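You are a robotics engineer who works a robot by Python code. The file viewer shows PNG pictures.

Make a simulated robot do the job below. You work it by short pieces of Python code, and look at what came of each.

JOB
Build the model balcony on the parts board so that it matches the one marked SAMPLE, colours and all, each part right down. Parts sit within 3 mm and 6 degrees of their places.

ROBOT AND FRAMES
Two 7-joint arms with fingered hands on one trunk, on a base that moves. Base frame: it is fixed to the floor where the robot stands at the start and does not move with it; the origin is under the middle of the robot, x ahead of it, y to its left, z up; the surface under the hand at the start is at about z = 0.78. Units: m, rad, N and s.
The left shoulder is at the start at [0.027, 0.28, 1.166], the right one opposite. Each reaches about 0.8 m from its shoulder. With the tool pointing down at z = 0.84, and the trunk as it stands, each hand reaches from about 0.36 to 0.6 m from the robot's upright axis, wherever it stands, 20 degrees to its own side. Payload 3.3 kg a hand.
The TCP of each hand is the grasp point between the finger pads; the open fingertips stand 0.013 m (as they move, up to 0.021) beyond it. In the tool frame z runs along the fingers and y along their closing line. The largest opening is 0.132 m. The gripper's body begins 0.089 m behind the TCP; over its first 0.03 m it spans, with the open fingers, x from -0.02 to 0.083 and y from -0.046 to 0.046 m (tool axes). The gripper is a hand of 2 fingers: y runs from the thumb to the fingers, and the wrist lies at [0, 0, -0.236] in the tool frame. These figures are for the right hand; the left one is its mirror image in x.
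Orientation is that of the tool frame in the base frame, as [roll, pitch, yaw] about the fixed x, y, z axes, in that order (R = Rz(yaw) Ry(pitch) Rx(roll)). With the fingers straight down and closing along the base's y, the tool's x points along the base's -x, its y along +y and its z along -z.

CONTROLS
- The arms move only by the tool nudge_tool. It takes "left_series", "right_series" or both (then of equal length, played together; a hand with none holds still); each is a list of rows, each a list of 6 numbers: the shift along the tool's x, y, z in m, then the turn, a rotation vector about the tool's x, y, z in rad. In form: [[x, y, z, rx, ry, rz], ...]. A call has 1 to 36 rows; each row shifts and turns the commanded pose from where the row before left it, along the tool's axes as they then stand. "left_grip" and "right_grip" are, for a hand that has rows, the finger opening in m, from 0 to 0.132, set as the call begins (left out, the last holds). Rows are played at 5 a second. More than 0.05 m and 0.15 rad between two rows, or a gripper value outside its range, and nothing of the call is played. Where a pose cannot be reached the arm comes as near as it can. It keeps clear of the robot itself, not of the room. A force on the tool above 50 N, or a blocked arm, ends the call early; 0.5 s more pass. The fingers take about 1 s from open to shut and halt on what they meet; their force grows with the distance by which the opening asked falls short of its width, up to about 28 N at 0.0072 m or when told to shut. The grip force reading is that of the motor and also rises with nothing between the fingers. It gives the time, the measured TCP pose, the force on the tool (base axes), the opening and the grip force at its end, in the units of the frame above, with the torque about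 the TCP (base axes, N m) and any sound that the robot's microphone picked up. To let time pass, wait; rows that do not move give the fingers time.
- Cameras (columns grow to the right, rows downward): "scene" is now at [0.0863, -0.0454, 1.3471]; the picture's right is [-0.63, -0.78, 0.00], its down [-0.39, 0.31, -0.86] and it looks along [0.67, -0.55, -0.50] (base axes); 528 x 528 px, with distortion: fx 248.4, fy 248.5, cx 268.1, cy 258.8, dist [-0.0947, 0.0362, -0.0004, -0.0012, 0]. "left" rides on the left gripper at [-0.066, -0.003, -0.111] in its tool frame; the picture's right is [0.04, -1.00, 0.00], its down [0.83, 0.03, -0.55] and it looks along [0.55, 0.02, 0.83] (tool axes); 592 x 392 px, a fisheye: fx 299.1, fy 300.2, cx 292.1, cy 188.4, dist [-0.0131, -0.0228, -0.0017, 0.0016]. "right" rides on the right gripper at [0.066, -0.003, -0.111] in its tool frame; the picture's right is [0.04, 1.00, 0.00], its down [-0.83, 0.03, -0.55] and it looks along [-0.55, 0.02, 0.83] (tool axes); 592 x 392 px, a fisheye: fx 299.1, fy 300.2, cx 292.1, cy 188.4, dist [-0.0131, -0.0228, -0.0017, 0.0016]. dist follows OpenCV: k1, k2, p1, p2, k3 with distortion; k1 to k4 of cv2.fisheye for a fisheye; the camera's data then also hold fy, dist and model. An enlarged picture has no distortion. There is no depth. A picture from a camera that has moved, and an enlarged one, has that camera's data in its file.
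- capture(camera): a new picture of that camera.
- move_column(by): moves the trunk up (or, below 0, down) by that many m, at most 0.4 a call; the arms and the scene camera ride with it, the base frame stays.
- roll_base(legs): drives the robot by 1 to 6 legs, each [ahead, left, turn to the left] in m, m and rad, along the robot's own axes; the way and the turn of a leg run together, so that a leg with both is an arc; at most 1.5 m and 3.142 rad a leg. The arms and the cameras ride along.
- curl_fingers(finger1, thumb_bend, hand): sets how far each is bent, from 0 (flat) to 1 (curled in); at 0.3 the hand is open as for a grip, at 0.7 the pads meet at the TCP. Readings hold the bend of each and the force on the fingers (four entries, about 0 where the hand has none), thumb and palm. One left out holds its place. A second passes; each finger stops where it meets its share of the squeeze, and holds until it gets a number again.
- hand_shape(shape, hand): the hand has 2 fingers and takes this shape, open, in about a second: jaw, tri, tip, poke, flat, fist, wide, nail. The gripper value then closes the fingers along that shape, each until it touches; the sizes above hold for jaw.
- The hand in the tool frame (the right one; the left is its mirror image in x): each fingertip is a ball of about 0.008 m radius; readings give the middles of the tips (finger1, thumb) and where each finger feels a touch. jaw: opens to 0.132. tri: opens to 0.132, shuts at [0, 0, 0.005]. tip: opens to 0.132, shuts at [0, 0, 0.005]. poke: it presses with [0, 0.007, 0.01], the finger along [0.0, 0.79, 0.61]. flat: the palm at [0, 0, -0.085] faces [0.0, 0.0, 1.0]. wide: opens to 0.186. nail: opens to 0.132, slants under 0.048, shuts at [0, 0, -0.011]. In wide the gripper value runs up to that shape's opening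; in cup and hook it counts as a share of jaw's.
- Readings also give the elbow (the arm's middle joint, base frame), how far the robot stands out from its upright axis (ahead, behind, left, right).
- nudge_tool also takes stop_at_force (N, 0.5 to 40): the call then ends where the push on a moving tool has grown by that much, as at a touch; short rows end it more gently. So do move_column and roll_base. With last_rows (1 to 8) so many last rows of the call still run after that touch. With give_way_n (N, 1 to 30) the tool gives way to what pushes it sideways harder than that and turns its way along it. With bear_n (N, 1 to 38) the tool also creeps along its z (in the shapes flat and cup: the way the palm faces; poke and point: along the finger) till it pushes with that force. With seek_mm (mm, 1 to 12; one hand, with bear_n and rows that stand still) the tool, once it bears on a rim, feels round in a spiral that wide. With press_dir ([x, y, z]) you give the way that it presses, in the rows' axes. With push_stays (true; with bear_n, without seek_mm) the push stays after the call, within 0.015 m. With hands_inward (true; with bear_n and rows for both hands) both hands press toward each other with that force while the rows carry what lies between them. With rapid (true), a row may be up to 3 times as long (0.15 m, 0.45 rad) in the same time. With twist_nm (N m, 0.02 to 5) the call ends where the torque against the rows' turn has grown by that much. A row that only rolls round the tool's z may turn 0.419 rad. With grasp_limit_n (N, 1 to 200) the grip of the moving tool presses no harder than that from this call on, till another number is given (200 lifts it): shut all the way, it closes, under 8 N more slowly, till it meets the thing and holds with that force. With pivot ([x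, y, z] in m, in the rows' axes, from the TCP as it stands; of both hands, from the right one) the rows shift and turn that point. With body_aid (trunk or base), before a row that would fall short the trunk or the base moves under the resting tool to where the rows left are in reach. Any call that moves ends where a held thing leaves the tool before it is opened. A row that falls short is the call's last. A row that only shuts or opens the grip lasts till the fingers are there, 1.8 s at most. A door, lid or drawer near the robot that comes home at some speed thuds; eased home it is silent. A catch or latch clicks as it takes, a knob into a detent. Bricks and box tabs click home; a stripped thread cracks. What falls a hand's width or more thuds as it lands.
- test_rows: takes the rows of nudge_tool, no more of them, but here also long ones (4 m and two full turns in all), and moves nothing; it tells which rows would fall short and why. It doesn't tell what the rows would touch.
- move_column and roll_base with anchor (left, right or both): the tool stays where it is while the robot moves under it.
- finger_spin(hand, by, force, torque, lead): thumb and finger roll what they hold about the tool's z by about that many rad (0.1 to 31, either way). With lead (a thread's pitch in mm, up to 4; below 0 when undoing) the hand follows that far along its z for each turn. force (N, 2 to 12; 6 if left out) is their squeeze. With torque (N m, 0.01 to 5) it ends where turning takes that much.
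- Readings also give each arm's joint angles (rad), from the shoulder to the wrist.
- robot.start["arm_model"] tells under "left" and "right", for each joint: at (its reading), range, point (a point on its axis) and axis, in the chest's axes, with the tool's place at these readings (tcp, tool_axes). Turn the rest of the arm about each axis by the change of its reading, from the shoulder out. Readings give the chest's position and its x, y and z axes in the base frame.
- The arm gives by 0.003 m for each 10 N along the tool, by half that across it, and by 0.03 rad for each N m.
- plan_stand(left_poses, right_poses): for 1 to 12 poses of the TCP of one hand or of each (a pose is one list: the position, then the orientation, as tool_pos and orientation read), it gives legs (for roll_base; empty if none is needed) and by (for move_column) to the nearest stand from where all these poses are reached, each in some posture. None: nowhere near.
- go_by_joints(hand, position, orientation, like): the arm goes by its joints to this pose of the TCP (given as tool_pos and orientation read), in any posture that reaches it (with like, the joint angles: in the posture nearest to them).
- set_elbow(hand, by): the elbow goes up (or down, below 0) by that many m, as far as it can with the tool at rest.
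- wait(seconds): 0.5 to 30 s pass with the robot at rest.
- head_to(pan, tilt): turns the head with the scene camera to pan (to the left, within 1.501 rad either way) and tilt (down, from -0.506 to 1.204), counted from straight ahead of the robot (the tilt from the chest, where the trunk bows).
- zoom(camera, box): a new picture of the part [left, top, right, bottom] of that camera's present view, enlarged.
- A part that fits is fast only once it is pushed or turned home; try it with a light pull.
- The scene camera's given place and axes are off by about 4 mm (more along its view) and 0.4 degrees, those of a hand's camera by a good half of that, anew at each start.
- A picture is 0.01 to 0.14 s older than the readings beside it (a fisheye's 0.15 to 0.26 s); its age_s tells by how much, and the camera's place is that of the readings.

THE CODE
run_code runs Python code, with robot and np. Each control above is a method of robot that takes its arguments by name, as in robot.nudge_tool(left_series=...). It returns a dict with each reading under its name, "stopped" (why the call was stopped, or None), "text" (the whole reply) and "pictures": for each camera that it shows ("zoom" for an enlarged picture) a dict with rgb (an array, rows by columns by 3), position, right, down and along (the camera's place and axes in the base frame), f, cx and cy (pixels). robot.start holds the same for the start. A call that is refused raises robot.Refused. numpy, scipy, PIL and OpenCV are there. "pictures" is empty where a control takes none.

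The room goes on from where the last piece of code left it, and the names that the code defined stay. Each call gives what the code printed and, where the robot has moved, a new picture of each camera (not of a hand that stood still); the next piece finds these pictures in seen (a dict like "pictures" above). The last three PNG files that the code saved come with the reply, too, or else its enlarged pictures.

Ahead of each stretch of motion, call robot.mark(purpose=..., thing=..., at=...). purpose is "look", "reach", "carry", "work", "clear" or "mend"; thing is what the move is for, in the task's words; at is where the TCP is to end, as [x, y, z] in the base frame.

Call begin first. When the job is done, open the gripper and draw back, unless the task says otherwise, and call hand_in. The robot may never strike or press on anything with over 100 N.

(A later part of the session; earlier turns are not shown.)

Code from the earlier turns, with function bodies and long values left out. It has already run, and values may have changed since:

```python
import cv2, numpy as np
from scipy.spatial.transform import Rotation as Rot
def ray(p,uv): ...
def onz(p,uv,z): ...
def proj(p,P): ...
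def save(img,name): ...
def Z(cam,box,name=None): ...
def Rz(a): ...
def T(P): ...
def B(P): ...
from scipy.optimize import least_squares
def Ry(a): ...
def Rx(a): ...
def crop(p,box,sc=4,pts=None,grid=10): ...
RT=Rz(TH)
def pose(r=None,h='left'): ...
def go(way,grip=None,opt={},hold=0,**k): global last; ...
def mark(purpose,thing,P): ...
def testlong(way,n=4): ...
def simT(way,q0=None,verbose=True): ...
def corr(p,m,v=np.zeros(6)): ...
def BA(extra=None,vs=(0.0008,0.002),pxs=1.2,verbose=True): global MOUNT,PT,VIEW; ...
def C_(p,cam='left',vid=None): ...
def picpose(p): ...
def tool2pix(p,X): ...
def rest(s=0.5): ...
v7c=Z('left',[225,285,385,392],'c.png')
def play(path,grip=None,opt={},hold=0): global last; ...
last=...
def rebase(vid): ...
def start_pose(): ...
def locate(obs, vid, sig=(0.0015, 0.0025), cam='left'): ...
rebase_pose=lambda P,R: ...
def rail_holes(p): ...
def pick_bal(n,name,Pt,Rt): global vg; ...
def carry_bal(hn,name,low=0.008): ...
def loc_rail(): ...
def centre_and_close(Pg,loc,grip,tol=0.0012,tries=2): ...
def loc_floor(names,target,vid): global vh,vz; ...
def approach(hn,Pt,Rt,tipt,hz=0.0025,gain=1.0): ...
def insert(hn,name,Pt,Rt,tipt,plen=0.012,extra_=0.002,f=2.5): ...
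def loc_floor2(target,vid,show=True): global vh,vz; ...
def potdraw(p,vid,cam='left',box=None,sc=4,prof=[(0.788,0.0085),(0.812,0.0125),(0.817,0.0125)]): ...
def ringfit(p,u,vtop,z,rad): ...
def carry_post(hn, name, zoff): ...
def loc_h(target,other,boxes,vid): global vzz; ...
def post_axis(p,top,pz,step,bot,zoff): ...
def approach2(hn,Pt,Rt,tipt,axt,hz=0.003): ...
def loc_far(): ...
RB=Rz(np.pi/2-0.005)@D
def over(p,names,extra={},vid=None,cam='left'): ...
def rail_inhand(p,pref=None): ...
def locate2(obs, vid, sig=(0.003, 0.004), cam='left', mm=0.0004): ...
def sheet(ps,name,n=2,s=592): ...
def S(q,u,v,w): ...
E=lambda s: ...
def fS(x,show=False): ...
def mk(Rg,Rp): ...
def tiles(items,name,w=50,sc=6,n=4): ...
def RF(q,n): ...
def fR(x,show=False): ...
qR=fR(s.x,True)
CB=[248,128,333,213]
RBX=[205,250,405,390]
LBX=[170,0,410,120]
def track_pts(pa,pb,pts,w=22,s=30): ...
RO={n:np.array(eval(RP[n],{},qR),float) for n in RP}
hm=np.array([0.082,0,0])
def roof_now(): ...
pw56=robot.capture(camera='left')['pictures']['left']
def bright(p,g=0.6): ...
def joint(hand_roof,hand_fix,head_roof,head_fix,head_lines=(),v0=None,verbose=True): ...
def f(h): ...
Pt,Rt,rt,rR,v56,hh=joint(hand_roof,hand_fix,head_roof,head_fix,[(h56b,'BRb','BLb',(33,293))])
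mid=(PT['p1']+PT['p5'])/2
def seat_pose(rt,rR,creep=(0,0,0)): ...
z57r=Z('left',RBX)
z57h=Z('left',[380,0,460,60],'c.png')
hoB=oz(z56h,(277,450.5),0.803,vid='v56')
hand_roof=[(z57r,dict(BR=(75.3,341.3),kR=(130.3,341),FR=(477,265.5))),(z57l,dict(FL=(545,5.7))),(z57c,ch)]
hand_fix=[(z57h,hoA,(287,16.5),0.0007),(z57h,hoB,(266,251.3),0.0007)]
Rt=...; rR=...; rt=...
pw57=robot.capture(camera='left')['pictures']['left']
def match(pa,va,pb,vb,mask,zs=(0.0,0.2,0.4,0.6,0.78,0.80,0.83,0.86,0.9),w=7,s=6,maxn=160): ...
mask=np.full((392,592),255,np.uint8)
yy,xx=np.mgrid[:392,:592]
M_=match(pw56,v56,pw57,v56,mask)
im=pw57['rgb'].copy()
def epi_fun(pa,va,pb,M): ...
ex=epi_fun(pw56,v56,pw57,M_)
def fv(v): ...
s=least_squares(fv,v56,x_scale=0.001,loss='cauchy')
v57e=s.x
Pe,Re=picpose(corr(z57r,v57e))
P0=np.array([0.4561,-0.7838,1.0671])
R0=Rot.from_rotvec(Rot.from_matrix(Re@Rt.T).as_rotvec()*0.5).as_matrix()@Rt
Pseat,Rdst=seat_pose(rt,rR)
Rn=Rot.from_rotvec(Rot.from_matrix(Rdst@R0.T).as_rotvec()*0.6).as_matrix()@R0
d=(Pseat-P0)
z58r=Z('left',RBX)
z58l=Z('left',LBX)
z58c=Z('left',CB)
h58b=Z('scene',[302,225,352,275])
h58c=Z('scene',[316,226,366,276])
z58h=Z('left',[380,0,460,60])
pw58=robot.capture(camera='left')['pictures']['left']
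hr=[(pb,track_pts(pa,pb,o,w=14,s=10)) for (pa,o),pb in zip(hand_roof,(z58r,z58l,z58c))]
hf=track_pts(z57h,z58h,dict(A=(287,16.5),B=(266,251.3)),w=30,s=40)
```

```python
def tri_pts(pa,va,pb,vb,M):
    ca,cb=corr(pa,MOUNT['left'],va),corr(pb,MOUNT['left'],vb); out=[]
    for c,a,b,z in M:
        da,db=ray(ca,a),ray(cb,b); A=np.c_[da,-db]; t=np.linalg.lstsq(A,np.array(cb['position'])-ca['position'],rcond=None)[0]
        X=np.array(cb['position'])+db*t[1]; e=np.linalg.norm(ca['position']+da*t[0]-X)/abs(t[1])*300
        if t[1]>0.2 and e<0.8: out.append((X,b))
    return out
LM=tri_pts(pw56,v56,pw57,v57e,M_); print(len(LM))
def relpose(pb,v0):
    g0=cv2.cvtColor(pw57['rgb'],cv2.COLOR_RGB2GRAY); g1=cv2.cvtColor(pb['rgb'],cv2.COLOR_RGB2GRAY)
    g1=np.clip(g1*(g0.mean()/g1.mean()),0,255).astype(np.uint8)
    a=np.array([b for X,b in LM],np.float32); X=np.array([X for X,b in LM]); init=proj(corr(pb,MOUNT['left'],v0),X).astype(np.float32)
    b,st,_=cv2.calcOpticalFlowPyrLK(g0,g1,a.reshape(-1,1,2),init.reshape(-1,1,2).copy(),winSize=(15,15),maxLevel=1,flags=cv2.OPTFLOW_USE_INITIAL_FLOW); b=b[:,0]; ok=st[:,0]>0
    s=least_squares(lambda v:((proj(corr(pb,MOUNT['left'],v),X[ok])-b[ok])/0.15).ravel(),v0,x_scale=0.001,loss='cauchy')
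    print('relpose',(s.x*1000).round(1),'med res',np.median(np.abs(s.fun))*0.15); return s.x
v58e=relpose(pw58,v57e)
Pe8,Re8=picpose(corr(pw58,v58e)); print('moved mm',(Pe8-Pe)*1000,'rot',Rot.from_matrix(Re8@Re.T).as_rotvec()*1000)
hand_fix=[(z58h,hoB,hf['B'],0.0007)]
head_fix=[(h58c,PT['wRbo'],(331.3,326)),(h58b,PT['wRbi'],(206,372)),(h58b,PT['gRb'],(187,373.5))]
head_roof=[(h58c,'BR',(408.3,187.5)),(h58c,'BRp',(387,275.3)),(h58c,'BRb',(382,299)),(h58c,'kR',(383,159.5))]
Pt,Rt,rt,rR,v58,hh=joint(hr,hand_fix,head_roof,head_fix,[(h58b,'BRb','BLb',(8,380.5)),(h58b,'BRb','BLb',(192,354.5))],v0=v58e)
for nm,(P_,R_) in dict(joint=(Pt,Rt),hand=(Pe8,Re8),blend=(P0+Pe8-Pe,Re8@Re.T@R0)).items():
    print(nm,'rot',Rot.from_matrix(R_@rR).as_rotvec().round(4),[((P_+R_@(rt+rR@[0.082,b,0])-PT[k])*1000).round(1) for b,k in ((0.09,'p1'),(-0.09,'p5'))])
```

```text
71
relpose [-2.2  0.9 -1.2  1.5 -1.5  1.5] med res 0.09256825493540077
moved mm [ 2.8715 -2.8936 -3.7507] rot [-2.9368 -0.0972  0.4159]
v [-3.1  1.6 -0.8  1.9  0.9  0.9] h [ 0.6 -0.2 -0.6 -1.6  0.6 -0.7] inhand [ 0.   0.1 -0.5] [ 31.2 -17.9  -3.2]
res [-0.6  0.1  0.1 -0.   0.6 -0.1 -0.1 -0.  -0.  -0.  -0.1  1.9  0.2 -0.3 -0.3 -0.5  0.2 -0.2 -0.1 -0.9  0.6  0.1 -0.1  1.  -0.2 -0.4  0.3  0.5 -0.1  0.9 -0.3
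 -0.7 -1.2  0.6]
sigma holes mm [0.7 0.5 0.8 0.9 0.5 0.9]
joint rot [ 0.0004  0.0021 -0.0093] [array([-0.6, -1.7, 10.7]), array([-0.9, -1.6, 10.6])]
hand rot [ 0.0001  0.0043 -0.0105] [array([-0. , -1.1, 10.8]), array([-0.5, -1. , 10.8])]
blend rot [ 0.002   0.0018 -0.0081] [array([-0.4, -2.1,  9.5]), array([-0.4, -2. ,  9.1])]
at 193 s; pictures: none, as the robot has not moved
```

```python
P,R=pose(); 
Pb=(Pt+Pe8+(P0+Pe8-Pe))/3; rebase_pose(Pb,Rt)
d=np.array([0.0005,0.0014,0]); z0=P[2]
mark('work','roof',Pb+d+[0,0,-0.0103])
path=[(Pb+d+[0,0,-0.0008],Rt)]+[(Pb+d+[0,0,-0.0008-0.0014*k],Rt) for k in range(1,10)]
r=play(path,opt=dict(stop_at_force=4.0),hold=2); print('dz',pose()[0][2]-z0,r.get('left_touch'))
rest(0.3); z59r=Z('left',RBX); z59l=Z('left',LBX); z59c=Z('left',CB); h59b=Z('scene',[302,225,352,275]); h59c=Z('scene',[316,226,366,276]); pw59=robot.capture(camera='left')['pictures']['left']
hr9=[(pb,track_pts(pa,pb,o,w=14,s=20)) for (pa,o),pb in zip(hr,(z59r,z59l,z59c))]
save(crop(bright(h59c),[280,160,440,380],4,grid=10),'a.png'); save(crop(bright(h59b),[0,250,528,450],2.2,grid=20),'b.png')
v59e=relpose(pw59,v58e); Pe9,Re9=picpose(corr(pw59,v59e)); print('moved mm',(Pe9-Pe8)*1000,'rot',Rot.from_matrix(Re9@Re8.T).as_rotvec()*1000)
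```

```text
t 195.4 stopped stopped in row 8 (left hand): the force on the tool changed by as much as was asked; the commanded pose now lies on the row's line, as far along as the tool got | T [ 0.4618 -0.7821  1.058 ] F [-0.6, -0.1, -1.4] tq [0.04, 0.0, -0.01] w 0.0185 gf 27.7
   q [2.257, 0.422, 2.026, 1.283, 0.876, 1.091, 1.215] elbow [ 0.273 -0.75   1.384] base [-0.1563 -0.536 ] -88.43
   err mm [2.3 2.7 7.1] meanF None
    ["stopped in row 8 (left hand): the force on the tool changed by as much as was asked; the commanded pose now lies on the row's line, as far along as the tool got"]
dz -0.004899999999999904 [[-0.0004, 0.0106, 0.0043], [0.0005, -0.0094, 0.0029]]
BR [  4.  -14.9] 0.95; kR [  3.3 -14.9] 0.99; FR [ -3.5 -14.2] 0.98; 
FL [ 14.8 -14.9] 0.53; 
cLb [-0.9  7.2] 0.99; cLf [-1.1  3.1] 0.99; cRb [0.1 5.8] 1.0; cRf [-1.   5.9] 0.99; 
relpose [-0.4  0.4 -0.8 -0.4 -0.7  2.2] med res 0.1322647405120847
moved mm [ 2.2971  1.9141 -5.7152] rot [-0.1582 -0.4171 -0.6081]
at 195 s; pictures: scene, left, a.png, b.png
```

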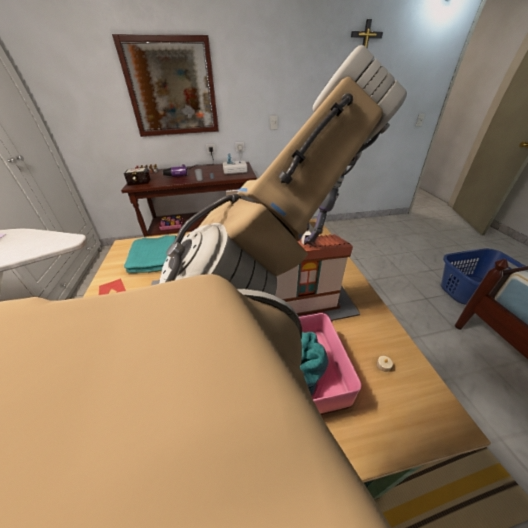

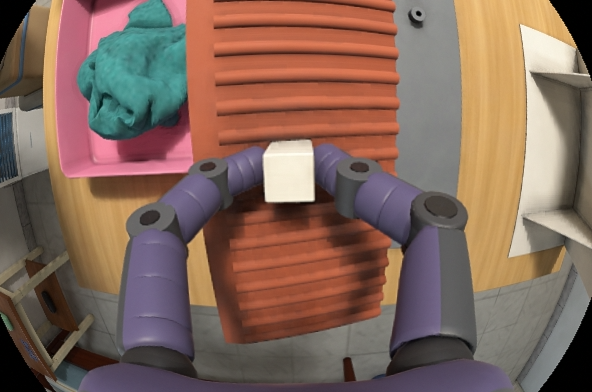

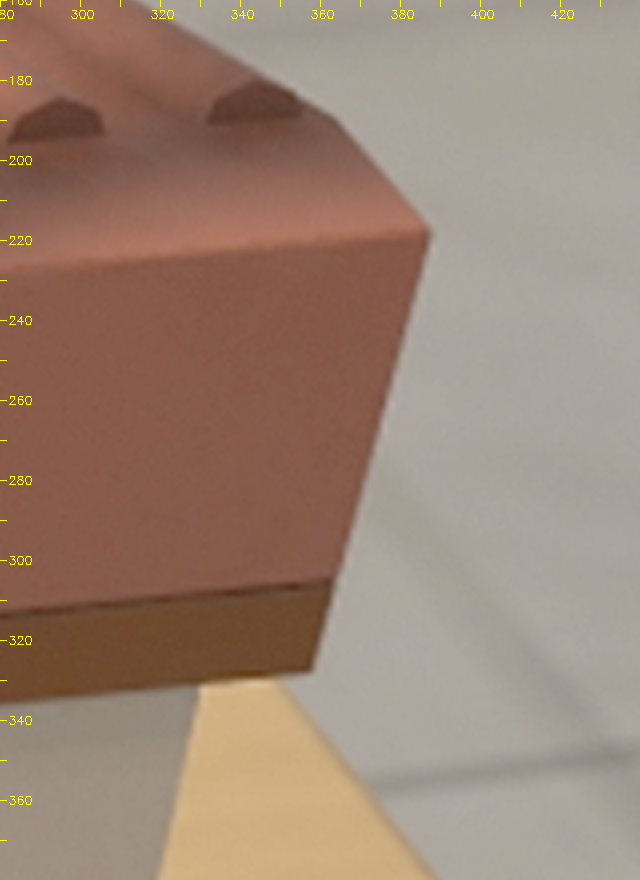

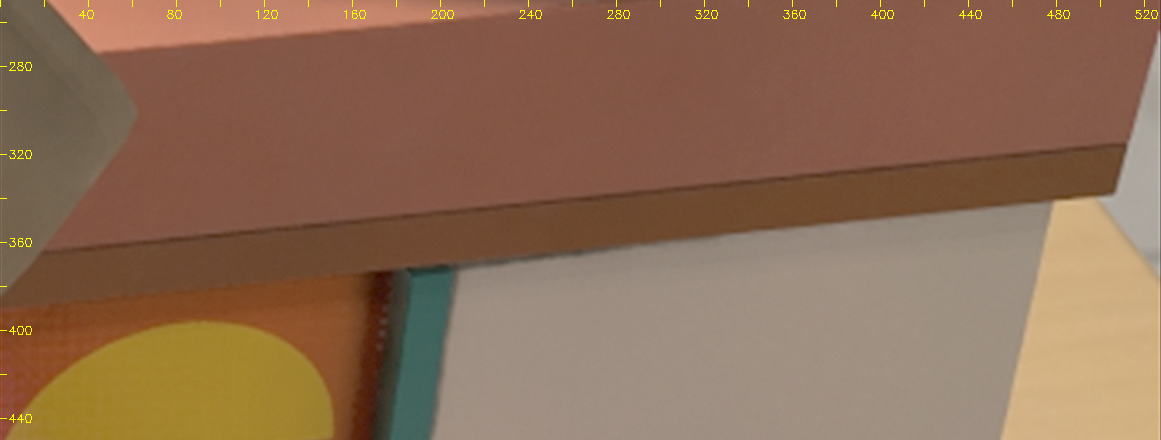

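```python
print(track_pts(h58b,h59b,dict(a=(150,445),b=(186,470),c=(445,480)),w=14,s=6)); print(track_pts(h58c,h59c,dict(a=(320,400),b=(375,357)),w=14,s=6))
z59l2=Z('left',[290,0,420,60])
save(z59l['rgb'],'a.png')
# rib ends as extra roof points: back-project from the grasp picture onto the roof's slope
print(hr9[1][1],hr[1][1])
tiles([(z58l,(546,20)),(z59l,(556,20)),(z58l,(115,70)),(z59l,(110,60)),(bright(z59r),(80,325)),(bright(z59r),(474,250))],'b.png',n=3,w=60)
```

```text
a [0.2 0.3] 1.0; b [-0.   1.8] 1.0; c [-0.   0.8] 1.0; 
{'a': (np.float64(150.21830481290817), np.float64(445.2867228090763)), 'b': (np.float64(185.9877720568329), np.float64(471.8478030413389)), 'c': (np.float64(444.9648066610098), np.float64(480.75578328967094))}
a [-0.   0.8] 1.0; b [-0.1  0.2] 1.0; 
{'a': (np.float64(319.9691633693874), np.float64(400.8214084059)), 'b': (np.float64(374.92300271987915), np.float64(357.18603141605854))}
{'FL': (np.float64(560.5441827327013), np.float64(-11.277599419653416))} {'FL': (np.float64(545.7545309364796), np.float64(3.6008400067687028))}
at 195 s; pictures: a.png, b.png
```

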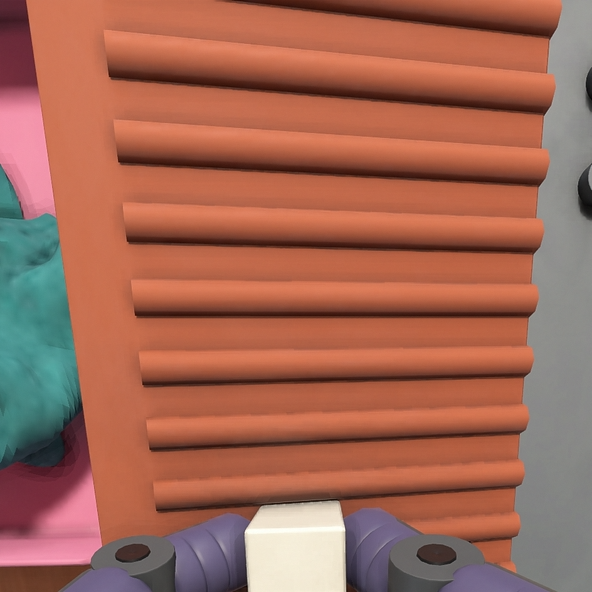

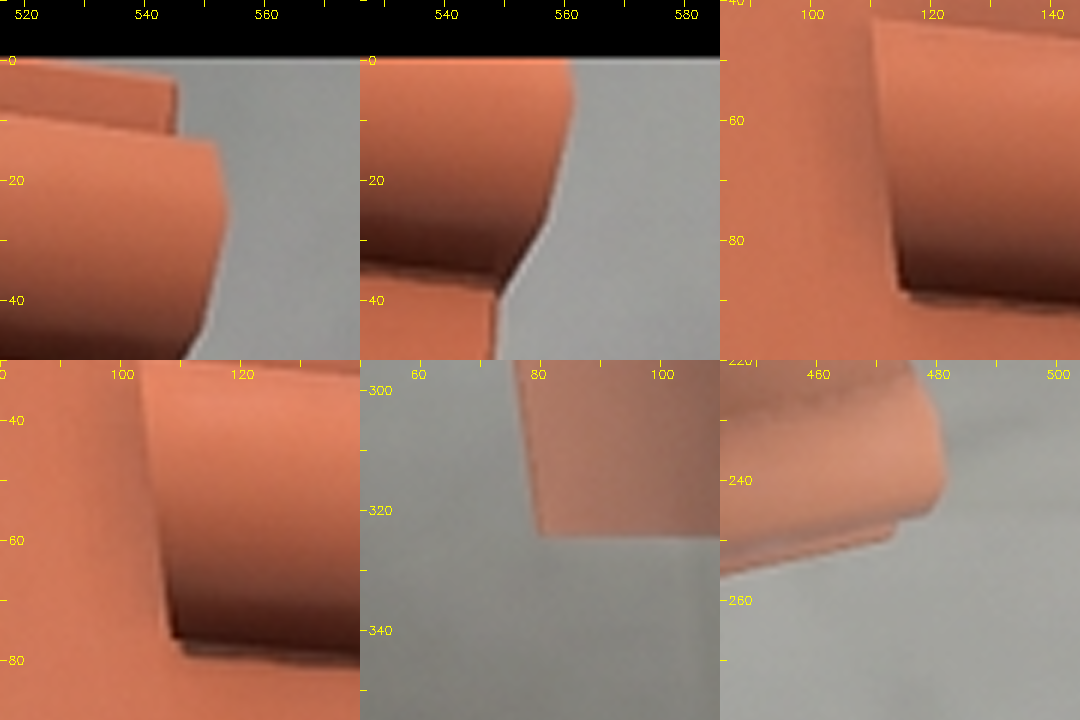

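```python
def on_slope(p,uv,t,Rr):
    pc=C_(p); P,R=picpose(p); o=Rr.T@(R.T@(T(pc['position'])-P)-t); d=Rr.T@(R.T@(RT.T@ray(pc,uv)))
    n=np.array([qR['hb']-qR['hf'],0,qR['d']-qR['fa']]); k=(n@(np.array([qR['d'],0,qR['hf']])-o))/(n@d); return o+k*d
extra58=dict(x1=(115,88.5),x2=(541,58),x3=(122.5,168),x4=(537,131))
for n,uv in extra58.items(): RO[n]=on_slope(z58l,uv,rt,rR); print(n,RO[n].round(4))
e59=track_pts(z58l,z59l,extra58,w=14,s=26)
hr9=[hr9[0],(z59l,e59),hr9[2]]
def samecam(p,ref): q=dict(p); q.update({k:ref[k] for k in ('position','right','down','along')}); return q
h59c_,h59b_=samecam(h59c,h58c),samecam(h59b,h58b)
head_fix=[(h58c,PT['wRbo'],(331.3,326.3)),(h58b,PT['wRbi'],(206,372.3)),(h58b,PT['gRb'],(187,373.8))]
head_roof=[(h59c_,'BR',(388,218)),(h59c_,'BRp',(363.7,304.5)),(h59c_,'BRb',(358.3,328)),(h59c_,'kR',(363.5,189.5))]
z59h=Z('left',[380,0,460,60]); hf9=track_pts(z58h,z59h,dict(B=hf['B']),w=30,s=40)
Pt9,Rt9,rt9,rR9,v59,hh=joint(hr9,[(z59h,hoB,hf9['B'],0.0007)],head_roof,head_fix,[(h59b_,'BRb','BLb',(0,389)),(h59b_,'BRb','BLb',(190,371.5))],v0=v59e)
for nm,(P_,R_) in dict(joint=(Pt9,Rt9),hand=(Pe9,Re9),blend=(Pb+Pe9-Pe8,Re9@Re8.T@Rt)).items():
    print(nm,'rot',Rot.from_matrix(R_@rR9).as_rotvec().round(4),[((P_+R_@(rt9+rR9@[0.082,b,0])-PT[k])*1000).round(1) for b,k in ((0.09,'p1'),(-0.09,'p5'))],'back corners z',[round((P_+R_@(rt9+rR9@[0.005,b,0]))[2]*1000-1004,1) for b in (0.11,-0.11)])
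```

```text
x1 [0.0139 0.0944 0.0358]
x2 [0.1055 0.1078 0.0112]
x3 [0.0139 0.0807 0.0358]
x4 [0.1056 0.0937 0.0111]
x1 [ -6.2 -11.3] 0.99; x2 [  6.7 -17.5] 0.99; x3 [-5.  -7.8] 0.99; x4 [  5.9 -13.7] 0.99; 
B [ 0.2 -0.7] 1.0; 
v [-1.1  1.  -0.3  0.9  0.6  2.7] h [ 0.8  0.6 -0.7 -1.2  0.3 -4.4] inhand [-0.   0.1 -0.4] [ 65.6 -19.6  -2.5]
res [-0.1 -0.  -0.1 -0.1  0.7  0.1  0.  -0.3  0.1  0.1  0.1 -0.2 -0.3  0.2 -0.2  0.6  0.   3.8  0.2 -0.4 -0.3 -0.7  0.2 -0.2 -0.1 -0.3  0.5 -0.1 -0.2  0.7 -0.
 -0.4  0.3  0.5 -0.4  0.8 -0.2 -0.5  0.3 -0.8]
sigma holes mm [0.7 0.6 0.7 1.  0.6 0.8]
joint rot [ 0.0356  0.0006 -0.0108] [array([1.9, 1.9, 8.1]), array([1.3, 2.1, 1.7])] back corners z [np.float64(8.9), np.float64(1.0)]
hand rot [ 0.0344  0.002  -0.0107] [array([2.4, 2.4, 8.3]), array([1.8, 2.6, 2.1])] back corners z [np.float64(9.2), np.float64(1.6)]
blend rot [ 0.0347 -0.0001 -0.0095] [array([2.1, 1.8, 7.8]), array([1.8, 2. , 1.6])] back corners z [np.float64(8.5), np.float64(0.9)]
at 195 s; pictures: 460_zoom.png
```

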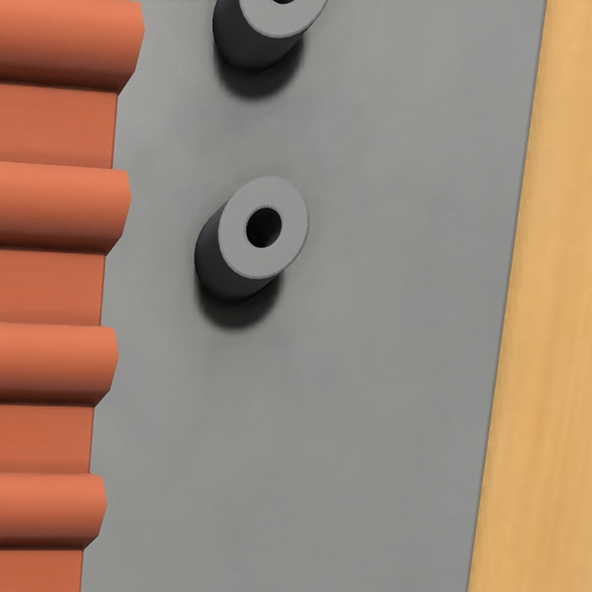

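```python
Pb9=(Pt9+Pe9+(Pb+Pe9-Pe8))/3; Rb9=Rt9
def hand_for(rt,rR,roll,zmid,dxy=(0,0),pitch=0.0):
    Rw=Rz(-0.0078)@Rx(roll)@Ry(pitch); Rd=Rw@rR.T
    return mid+np.array([dxy[0],dxy[1],zmid])-Rd@(rt+rR@hm),Rd
P1,R1=hand_for(rt9,rR9,0.025,0.0072); print((P1-Pb9)*1000,Rot.from_matrix(R1@Rb9.T).as_rotvec()*1000)
rebase_pose(Pb9,Rb9)
mark('mend','roof',P1)
r=play([(Pb9+[0,0,0.002],Rb9),((Pb9+P1)/2+[0,0,0.001],Rot.from_rotvec(Rot.from_matrix(R1@Rb9.T).as_rotvec()/2).as_matrix()@Rb9),(P1,R1)],hold=2)
def measure(prev):
    rest(0.3); zr,zl,zc=Z('left',RBX),Z('left',LBX),Z('left',CB); pw=robot.capture(camera='left')['pictures']['left']
    hrn=[(pb,track_pts(pa,pb,o,w=14,s=26)) for (pa,o),pb in zip(prev['hr'],(zr,zl,zc))]
    ve=relpose(pw,prev['ve']); Pe_,Re_=picpose(corr(pw,ve))
    c=np.array([qR['ca'],0,0.047]); t0,R0=prev['rt'],prev['rR']
    def un(x): Rr=Rot.from_rotvec(x[3:]).as_matrix()@R0; return t0+R0@c+x[:3]-Rr@c,Rr
    def f(x):
        t,Rr=un(x); out=[]
        for (p,o),(p0,o0) in zip(hrn,prev['hr']):
            for n,uv in o.items(): out.append((tool2pix(p,t+Rr@RO[n])-np.array(uv)-(tool2pix(p0,t0+R0@RO[n])-np.array(o0[n])))/(3.0 if n[0]=='c' else 0.5))
        return np.r_[np.concatenate(out),x[:3]/0.0005]
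    s=least_squares(f,np.zeros(6),x_scale=0.001,loss='soft_l1'); t,Rr=un(s.x)
    P=prev['P']+Pe_-prev['Pe']; R=Re_@prev['Re'].T@prev['R']
    print('hand moved',((Pe_-prev['Pe'])*1000).round(1),'in-hand change',(R0.T@s.x[:3]*1000).round(1),(R0.T@s.x[3:]*1000).round(1),'res',np.abs(s.fun).max().round(1))
    print('roof rot',Rot.from_matrix(R@Rr).as_rotvec().round(4),'holes-pegs',[((P+R@(t+Rr@[0.082,b,0])-PT[k])*1000).round(1) for b,k in ((0.09,'p1'),(-0.09,'p5'))],'back z',[round(float((P+R@(t+Rr@[0.005,b,0]))[2]*1000-1004),1) for b in (0.11,-0.11)])
    return dict(hr=hrn,ve=ve,Pe=Pe_,Re=Re_,P=P,R=R,rt=t,rR=Rr)
S9=dict(hr=hr9,ve=v59e,Pe=Pe9,Re=Re9,P=Pb9,R=Rb9,rt=rt9,rR=rR9)
S10=measure(S9)
h60=Z('scene',[304,224,358,278]); save(bright(h60)['rgb'],'a.png')
```

```text
[-1.9176 -1.7232  2.2462] [-10.6466  -0.6958   3.0217]
t 196.5 stopped None | T [ 0.4593 -0.7848  1.0614] F [-0.7, 0.9, -3.1] tq [0.02, 0.0, 0.0] w 0.0185 gf 28.1
   q [2.269, 0.415, 2.023, 1.295, 0.878, 1.086, 1.218] elbow [ 0.275 -0.753  1.388] base [-0.1563 -0.536 ] -88.43
   err mm [-0.1  1.   0.3] meanF [-0.2, 0.17, -3.03]
BR [-3. 13.] 0.91; kR [-1.9 13.2] 0.98; FR [ 3.5 13. ] 0.97; 
x1 [ 5.1 10.2] 0.99; x2 [-6.  14.7] 0.99; x3 [4.1 6.9] 0.99; x4 [-4.8 11.4] 0.99; 
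cLb [ 0.2 -5.6] 0.99; cLf [ 0.1 -3.5] 0.99; cRb [-0.8 -4.9] 1.0; cRf [ 0.4 -4.5] 0.99; 
relpose [-0.2 -0.1 -0.9  1.3 -0.3  1.4] med res 0.11406823363312668
hand moved [-1.8 -2.1  2.8] in-hand change [ 0. -0.  0.] [-29.8  -0.1   0.5] res 1.2
roof rot [-0.0064  0.0003 -0.0047] holes-pegs [array([-0.1, -1.8,  7.2]), array([ 0.4, -1.7,  8.3])] back z [7.1, 8.5]
at 197 s; pictures: scene, a.png
```

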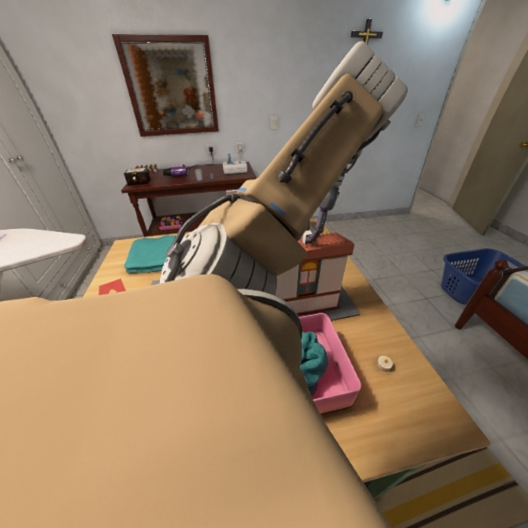

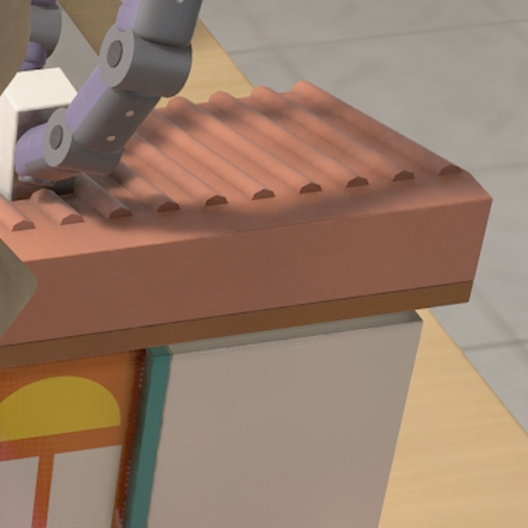

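```python
rebase_pose(S10['P'],S10['R']); P,R=S10['P'],S10['R']
Rn=Rx(0.004)@R
d=np.array([-0.0004,0.0010,0])
mark('work','roof',P+d+[0,0,-0.003])
r=play([(P+d,Rn),(P+d+[0,0,-0.0013],Rn),(P+d+[0,0,-0.0026],Rn)],opt=dict(stop_at_force=2.5),hold=2)
S11=measure(S10)
```

```text
t 197.7 stopped None | T [ 0.4588 -0.785   1.0571] F [0.0, 0.2, -3.3] tq [0.01, -0.02, 0.01] w 0.0185 gf 27.8
   q [2.262, 0.408, 2.019, 1.309, 0.878, 1.072, 1.215] elbow [ 0.269 -0.751  1.386] base [-0.1563 -0.536 ] -88.43
   err mm [-0.3  0.1 -2. ] meanF [-0.08, 0.01, -3.07]
BR [-0.  -0.8] 0.98; kR [-0.6 -1.1] 0.99; FR [-0.7 -0.9] 1.0; 
x1 [-0.1 -1. ] 1.0; x2 [ 0.8 -1.1] 1.0; x3 [-0.1 -0.8] 1.0; x4 [ 0.8 -1. ] 0.99; 
cLb [0.3 0.5] 1.0; cLf [-0. -0.] 1.0; cRb [0.  0.1] 1.0; cRf [0.1 0.2] 1.0; 
relpose [-0.1  2.3 -0.3 -0.9 -0.   2.3] med res 0.1206464666651641
hand moved [-1.6  0.7 -3. ] in-hand change [-0.  0.  0.] [ 2.4  0.1 -0.8] res 0.7
roof rot [-0.0046  0.001  -0.0053] holes-pegs [array([-1.7, -1. ,  4.4]), array([-1.2, -0.9,  5.2])] back z [4.3, 5.4]
at 198 s; pictures: scene, 469_zoom.png, 470_zoom.png, 471_zoom.png
```

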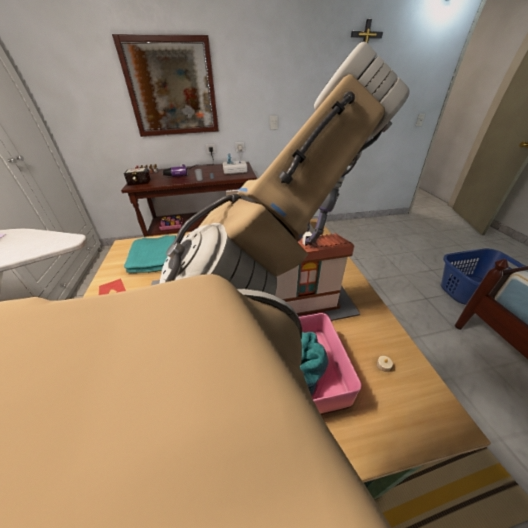

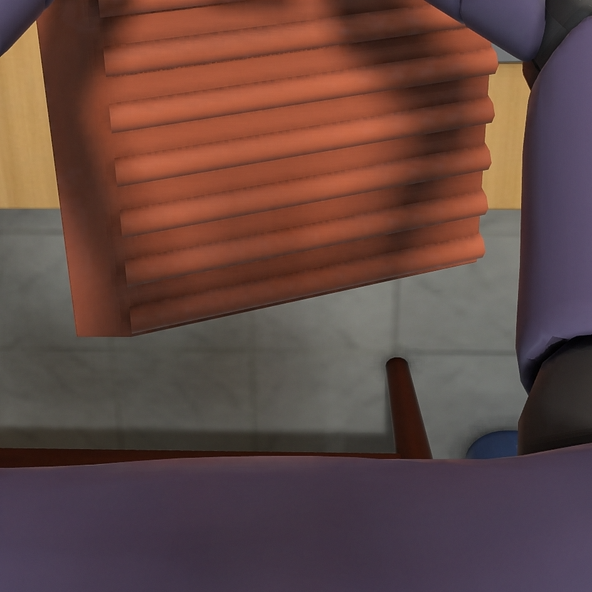

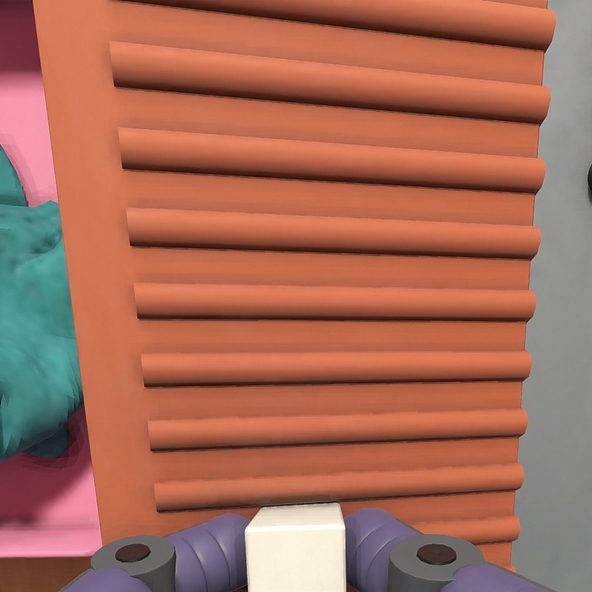

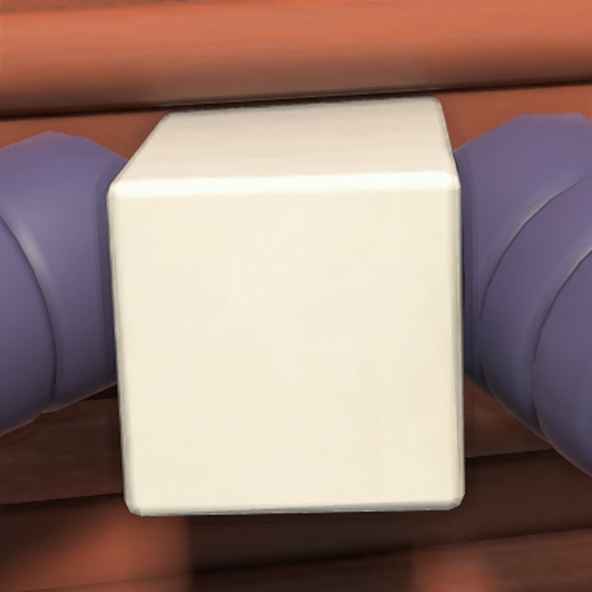

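```python
rebase_pose(S11['P'],S11['R']); P,R=S11['P'],S11['R']
Rn=Rx(0.003)@R
d=np.array([0.0006,0.0006,0])
mark('work','roof',P+d+[0,0,-0.005])
r=play([(P+d+[0,0,-0.0012*k],Rn) for k in range(1,8)],opt=dict(stop_at_force=5.5),hold=2)
S12=measure(S11)
h61b=Z('scene',[302,225,352,275]); h61c=Z('scene',[316,226,366,276])
save(crop(bright(h61c),[280,160,440,380],4,grid=10),'a.png'); save(crop(bright(h61b),[0,250,528,450],2.2,grid=20),'b.png')
```

```text
t 199.7 stopped stopped in row 7 (left hand): the force on the tool changed by as much as was asked; the commanded pose now lies on the row's line, as far along as the tool got | T [ 0.4622 -0.7831  1.0534] F [-0.4, -0.8, 1.1] tq [-0.03, 0.0, -0.02] w 0.0187 gf 28.7
   q [2.248, 0.415, 2.026, 1.299, 0.873, 1.072, 1.215] elbow [ 0.271 -0.754  1.384] base [-0.1563 -0.536 ] -88.43
   err mm [3.7 1.6 3.1] meanF None
    ["stopped in row 7 (left hand): the force on the tool changed by as much as was asked; the commanded pose now lies on the row's line, as far along as the tool got"]
BR [-2.1  2.7] 0.95; kR [-0.7  2.2] 0.99; FR [-1.3  1.1] 0.99; 
x1 [ 0.8 -0.3] 0.99; x2 [-0.7  2.8] 0.99; x3 [ 0.5 -0.4] 0.99; x4 [-0.5  2.4] 0.99; 
cLb [ 1.9 -1. ] 1.0; cLf [1. 0.] 1.0; cRb [1.  1.5] 1.0; cRf [1.3 1.4] 1.0; 
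relpose [-1.   0.8 -0.2 -1.  -2.   1.7] med res 0.12106120266244602
hand moved [ 2.   0.9 -4. ] in-hand change [ 0.1 -0.   0.1] [-3.   5.9 -2. ] res 1.8
roof rot [ 0.002   0.0035 -0.0077] holes-pegs [array([0.5, 0.1, 1. ]), array([0.5, 0.2, 0.6])] back z [1.3, 0.9]
at 200 s; pictures: scene, left, a.png, b.png
```

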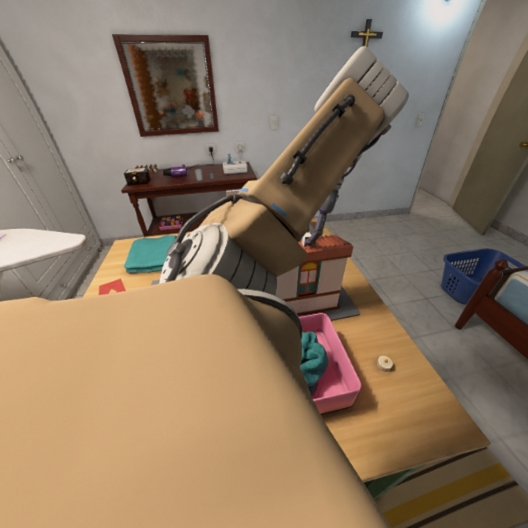

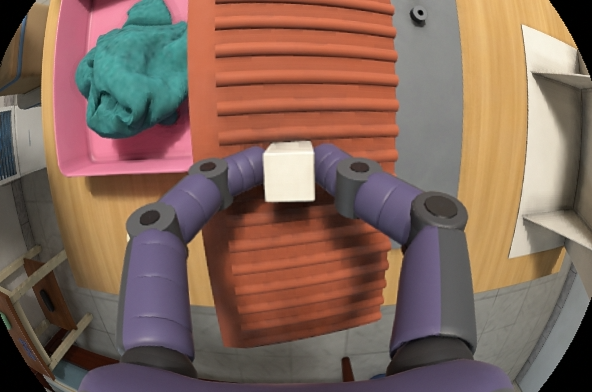

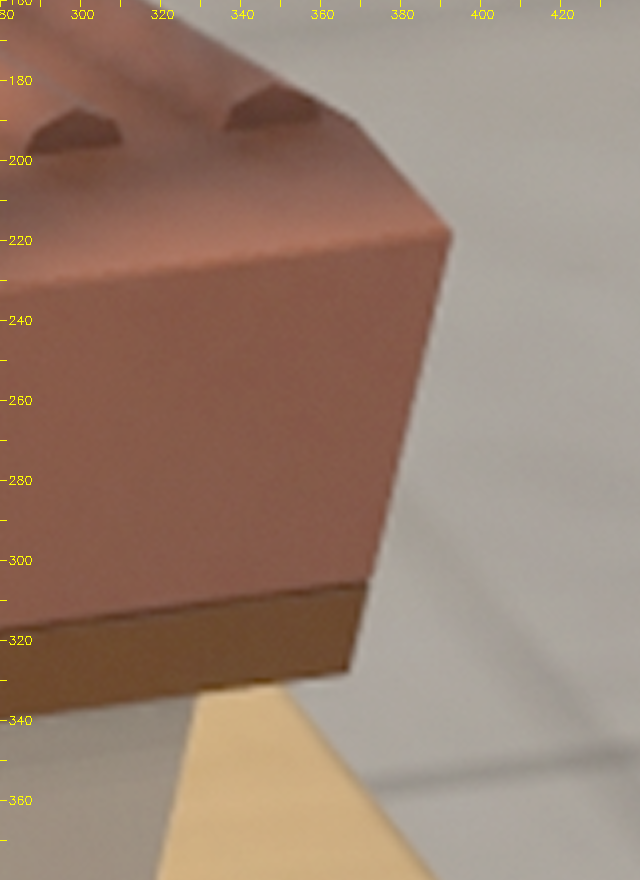

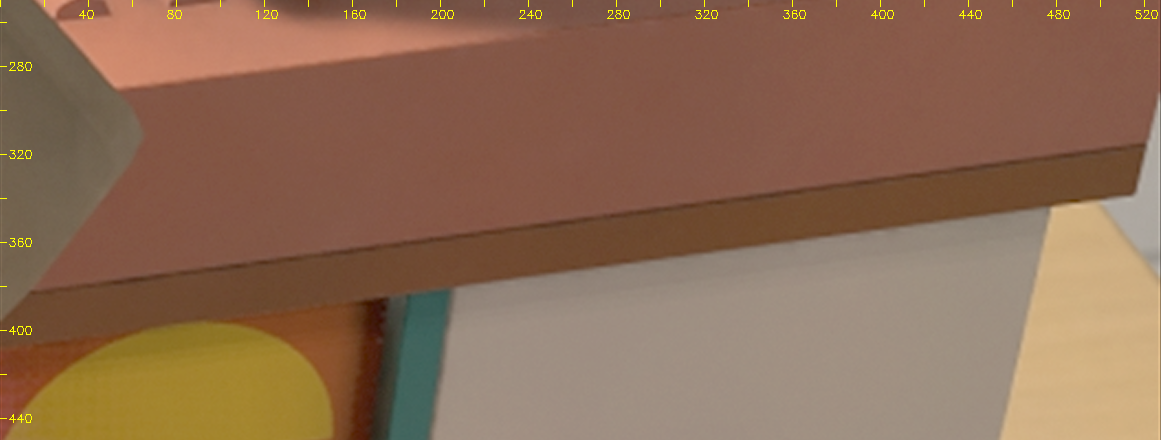

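```python
P,R=start_pose()
for Pf,Rf in [((0.53,-0.50,0.99),Rz(-0.25)@Rx(-0.25)@RB),((0.55,-0.52,0.99),Rz(-0.4)@Rx(-0.2)@RB),((0.53,-0.51,1.0),Rz(-0.25)@Rx(-0.15)@RB)]:
    w=[(P+[0,0,0.05],R),(np.array([0.50,-0.60,1.10]),Rx(0.1)@RB),(np.array(Pf),Rf)]
    E_,C__,Q_=simT(w,verbose=False); print(Pf,'maxerr',E_.max().round(3),'qmin',Q_.min(0).round(2),'qmax',Q_.max(0).round(2)); testlong(w,4)
```

```text
(0.53, -0.5, 0.99) maxerr 0.0 qmin [2.31 0.39 0.85 1.24 0.88 0.5  0.18] qmax [2.92 1.18 2.03 1.67 1.41 1.23 1.24]
   every row is in reach
(0.55, -0.52, 0.99) maxerr 0.0 qmin [2.31 0.39 1.01 1.18 0.88 0.64 0.16] qmax [2.92 1.15 2.03 1.66 1.27 1.23 1.24]
   every row is in reach
(0.53, -0.51, 1.0) maxerr 0.0 qmin [2.31 0.39 1.09 1.24 0.88 0.6  0.14] qmax [2.83 1.02 2.03 1.67 1.13 1.23 1.24]
   every row is in reach
at 200 s; pictures: scene
```

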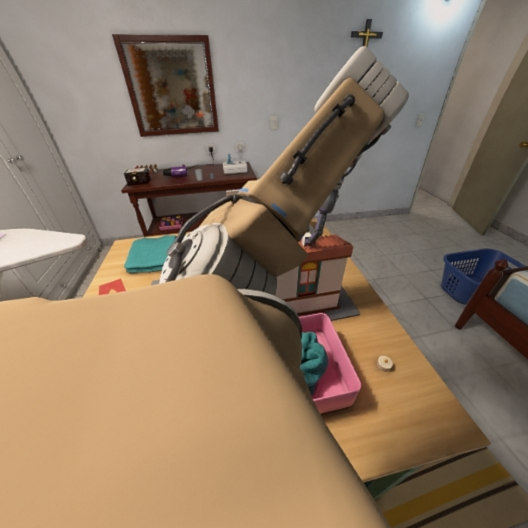

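```python
P,R=start_pose()
Pf=np.array([0.535,-0.515,0.995]); Rf=Rz(-0.25)@Rx(-0.17)@RB
mark('clear','roof',Pf)
path=[(P,R),(P,R),(P,R),(P+[0,0,0.008],R),(P+[0,0,0.028],R),(P+[0,0.003,0.048],R)]
r=play(path,grip=0.038)
if r['stopped'] is None:
    r=go([(np.array([0.50,-0.60,1.105]),Rx(0.1)@RB),(Pf,Rf)],grip=0.132,blend=0.03,hold=1)
rest(0.4)
f1=Z('left',[190,200,390,392],'a.png'); f2=Z('scene',[262,218,362,318],'b.png')
```

```text
t 202.0 stopped None | T [ 0.4614 -0.7799  1.1017] F [-0.3, -0.7, 0.2] tq [-0.01, 0.03, -0.02] w 0.0371 gf 0.1
   q [2.365, 0.408, 2.0, 1.264, 0.888, 1.199, 1.227] elbow [ 0.269 -0.735  1.406] base [-0.1564 -0.5359] -88.43
   err mm [-0.8  0.2  0.3] meanF None
t 204.6 stopped None | T [ 0.531  -0.517   0.9934] F [-0.5, 0.4, 1.0] tq [-0.02, 0.01, -0.01] w 0.1321 gf 0.0
   q [2.794, 1.038, 1.098, 1.438, 1.166, 0.559, 0.161] elbow [ 0.392 -0.573  1.356] base [-0.1564 -0.5359] -88.43
   err mm [-4.  -2.  -1.6] rot mrad [-4.8 -2.5 -0.9] rows 12
    ["left joints allow a turn about the tool's z of: [3.142, -2.967]", 'stops so far: 1']
at 205 s; pictures: scene, left, a.png, b.png
```

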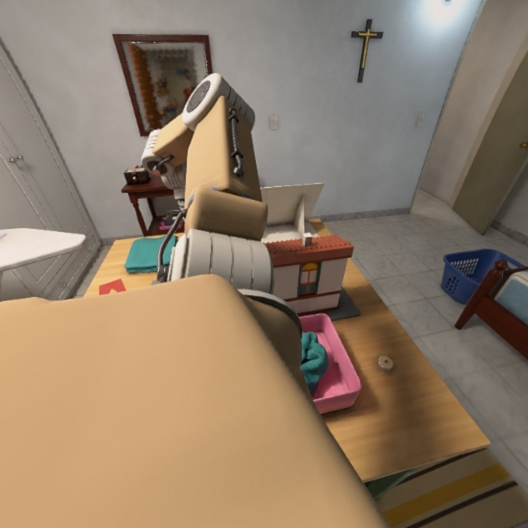

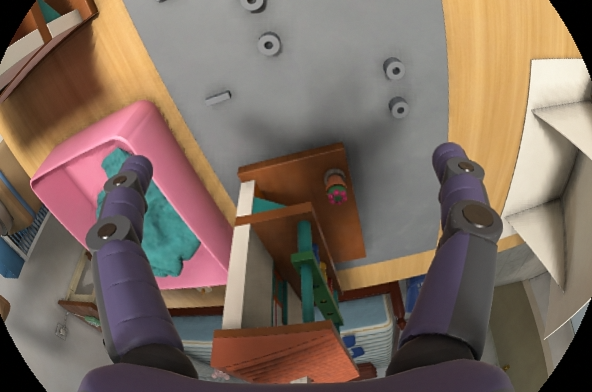

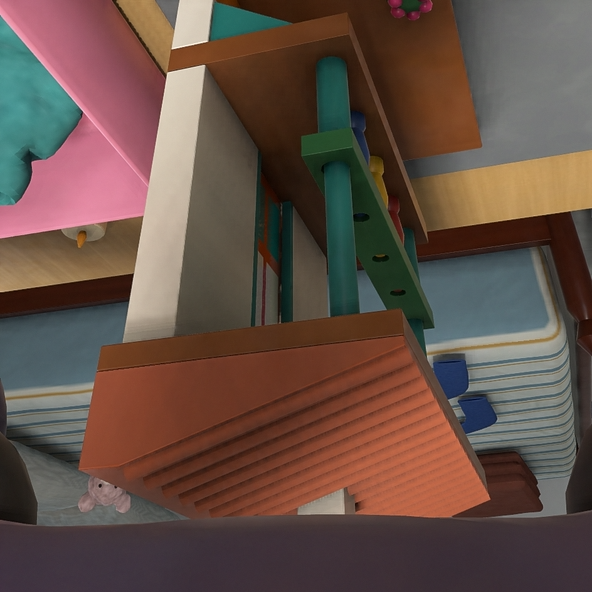

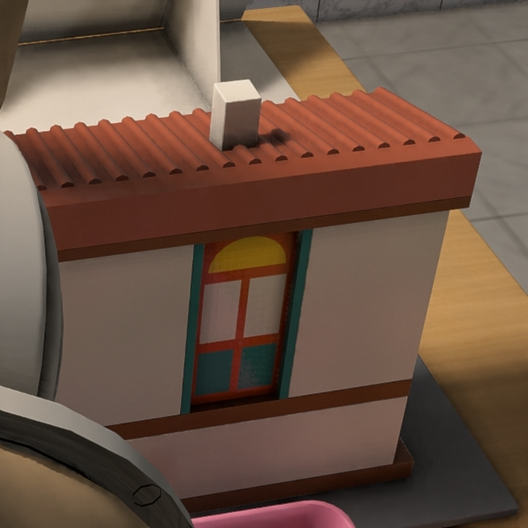

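```python
f3=Z('left',[205,135,365,295]); f1=Z('left',[190,200,390,392])
tiles([(bright(f1),(168,62)),(bright(f1),(349,25)),(bright(f1),(205,60)),(bright(f1),(426,238)),
       (bright(f1),(100,358)),(bright(f1),(403,322)),(bright(f1),(302,150)),(bright(f1),(352,140)),
       (bright(f1),(84,468)),(bright(f1),(430,322)),(bright(f1),(480,148)),(bright(f1),(488,498))],'a.png')
save(bright(f3,0.8)['rgb'],'b.png')
```

```text
at 205 s; pictures: a.png, b.png
```

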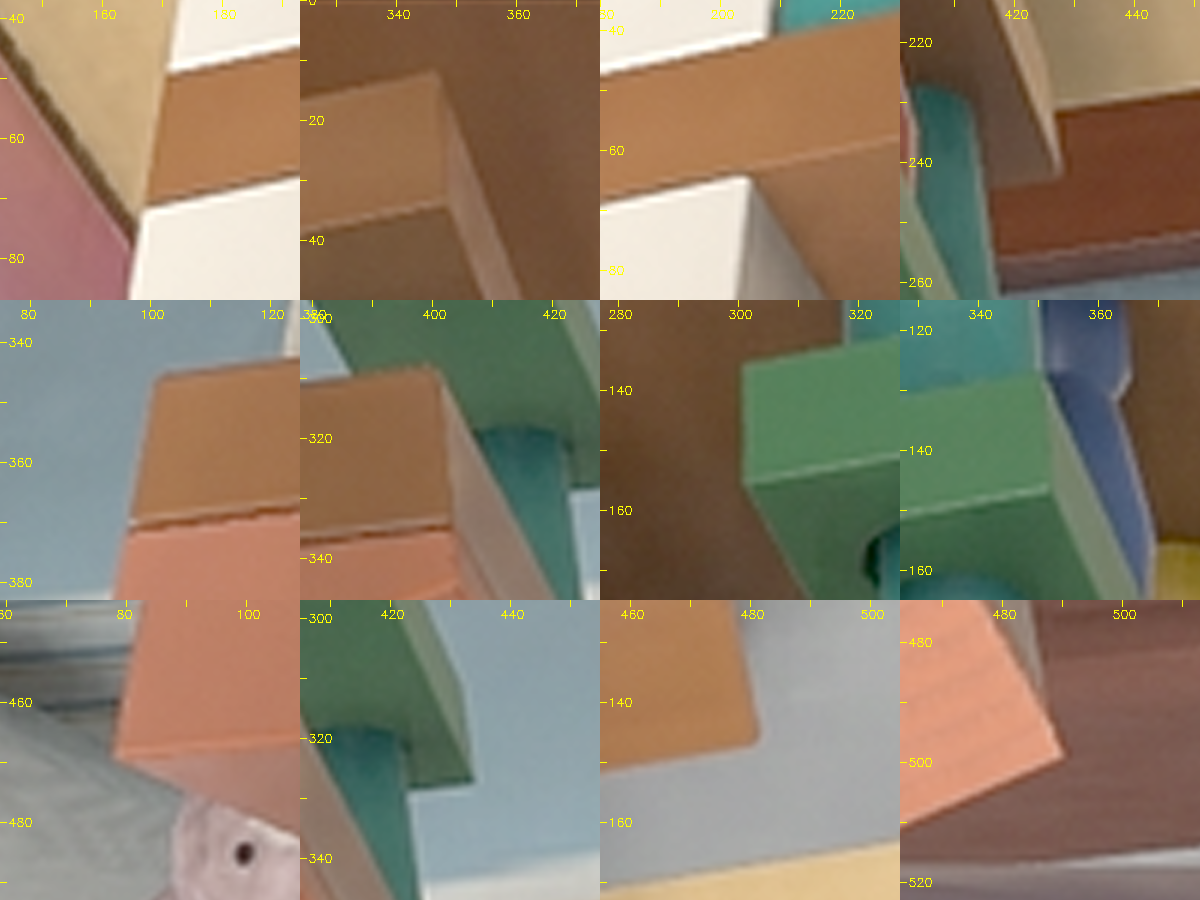

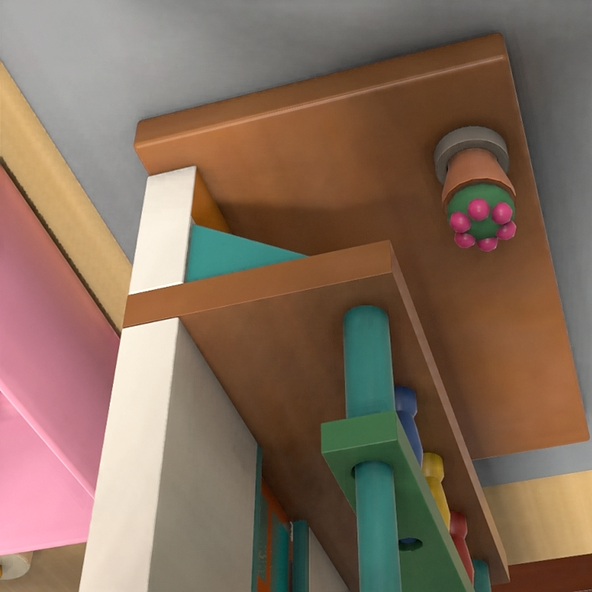

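```python
YM=-0.005; OM=np.array([0.4163,-0.7851,0.8779])
Mo=lambda u,v,w: OM+Rz(YM)@np.array([u,v,w])
fix=[(f1,Mo(0,0.11,0),(166.7,71.7)),(f1,Mo(0,0.11,-0.014),(171,49.3)),(f1,Mo(0.0905,0.11,0),(348.5,33.7)),(f1,Mo(0.0905,0.11,-0.014),(346.7,12)),(f1,Mo(0.0197,0.11,0),(205,64.5)),(f1,Mo(0.0905,-0.11,0),(427.7,242)),(f1,PT['baseFR'],(481.7,146.7)),(f3,PT['baseFL'],(507,54)),(f3,Mo(0,0.11,-0.0735),(148.5,177))]
Pt,Rt=locate2(fix,'fin',mm=0.0005)
c=C_(f1,'left','fin')
rp=[((0,0.118,0),(101,346)),((0,0.118,0.0079),(96,371)),((0.1058,0.118,0),(401.5,308)),((0.1058,0.118,0.0079),(403,335)),((0,0.118,0.0358),(78,469.3)),((0.1058,-0.118,0.0111),(490,499.3))]
def g(x): return np.concatenate([proj(c,B(Mo(-0.005,0,0.126)+x[:3]+Rz(YM)@np.array(X)))-np.array(uv) for X,uv in rp])
s=least_squares(g,np.zeros(3),x_scale=0.001); print('roof offset mm',(s.x*1000).round(1),'res',s.fun.round(1))
lp=[((-0.011,0.103,0),(301,156)),((0.011,0.103,0),(352,145.7)),((-0.011,0.103,-0.012),(300.7,135.7)),((0.011,0.103,-0.012),(350.5,126.5)),((0.011,-0.103,0),(434,327.3))]
def g(x): return np.concatenate([proj(c,B(Mo(0.077,0,0.058)+x[:3]+Rz(YM)@np.array(X)))-np.array(uv) for X,uv in lp])
s=least_squares(g,np.zeros(3),x_scale=0.001); print('rail offset mm (top 0.058 over floor)',(s.x*1000).round(1),'res',s.fun.round(1))
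# sample's rail and door for comparison
print('sample rail top over floor',PT['sG'][2]-PT['sB'][2])
fp=Z('left',[310,160,362,212]); 
save(np.hstack([cv2.resize(bright(fp,0.8)['rgb'],(592,592)),cv2.resize(v7c['rgb'][240:420,90:270],(592,592),interpolation=cv2.INTER_CUBIC)]),'a.png')
print(last['left_gripper_width'],last['right_gripper_width'])
```

```text
locate [ 1.7  1.9  0.4 -1.2  0.3 -1.1] res [ 1.   0.   0.4  0.4 -0.1  0.6 -0.1  0.4  0.5 -0.5 -0.2  1.4  0.  -1.  -0.8 -0.4 -0.4 -0.9]
roof offset mm [1.4 0.8 1.2] res [-0.3  0.5  0.1  0.5 -0.1  0.1  1.3 -0.6 -0.3  1.3 -1.4 -2.8]
rail offset mm (top 0.058 over floor) [-1.3 -1.2 -2.8] res [ 0.3  1.6  0.3  3.   0.3 -2.5 -0.  -2.2 -1.3 -0. ]
sample rail top over floor 0.05913030301623401
0.1321 0.1317
at 205 s; pictures: a.png
```

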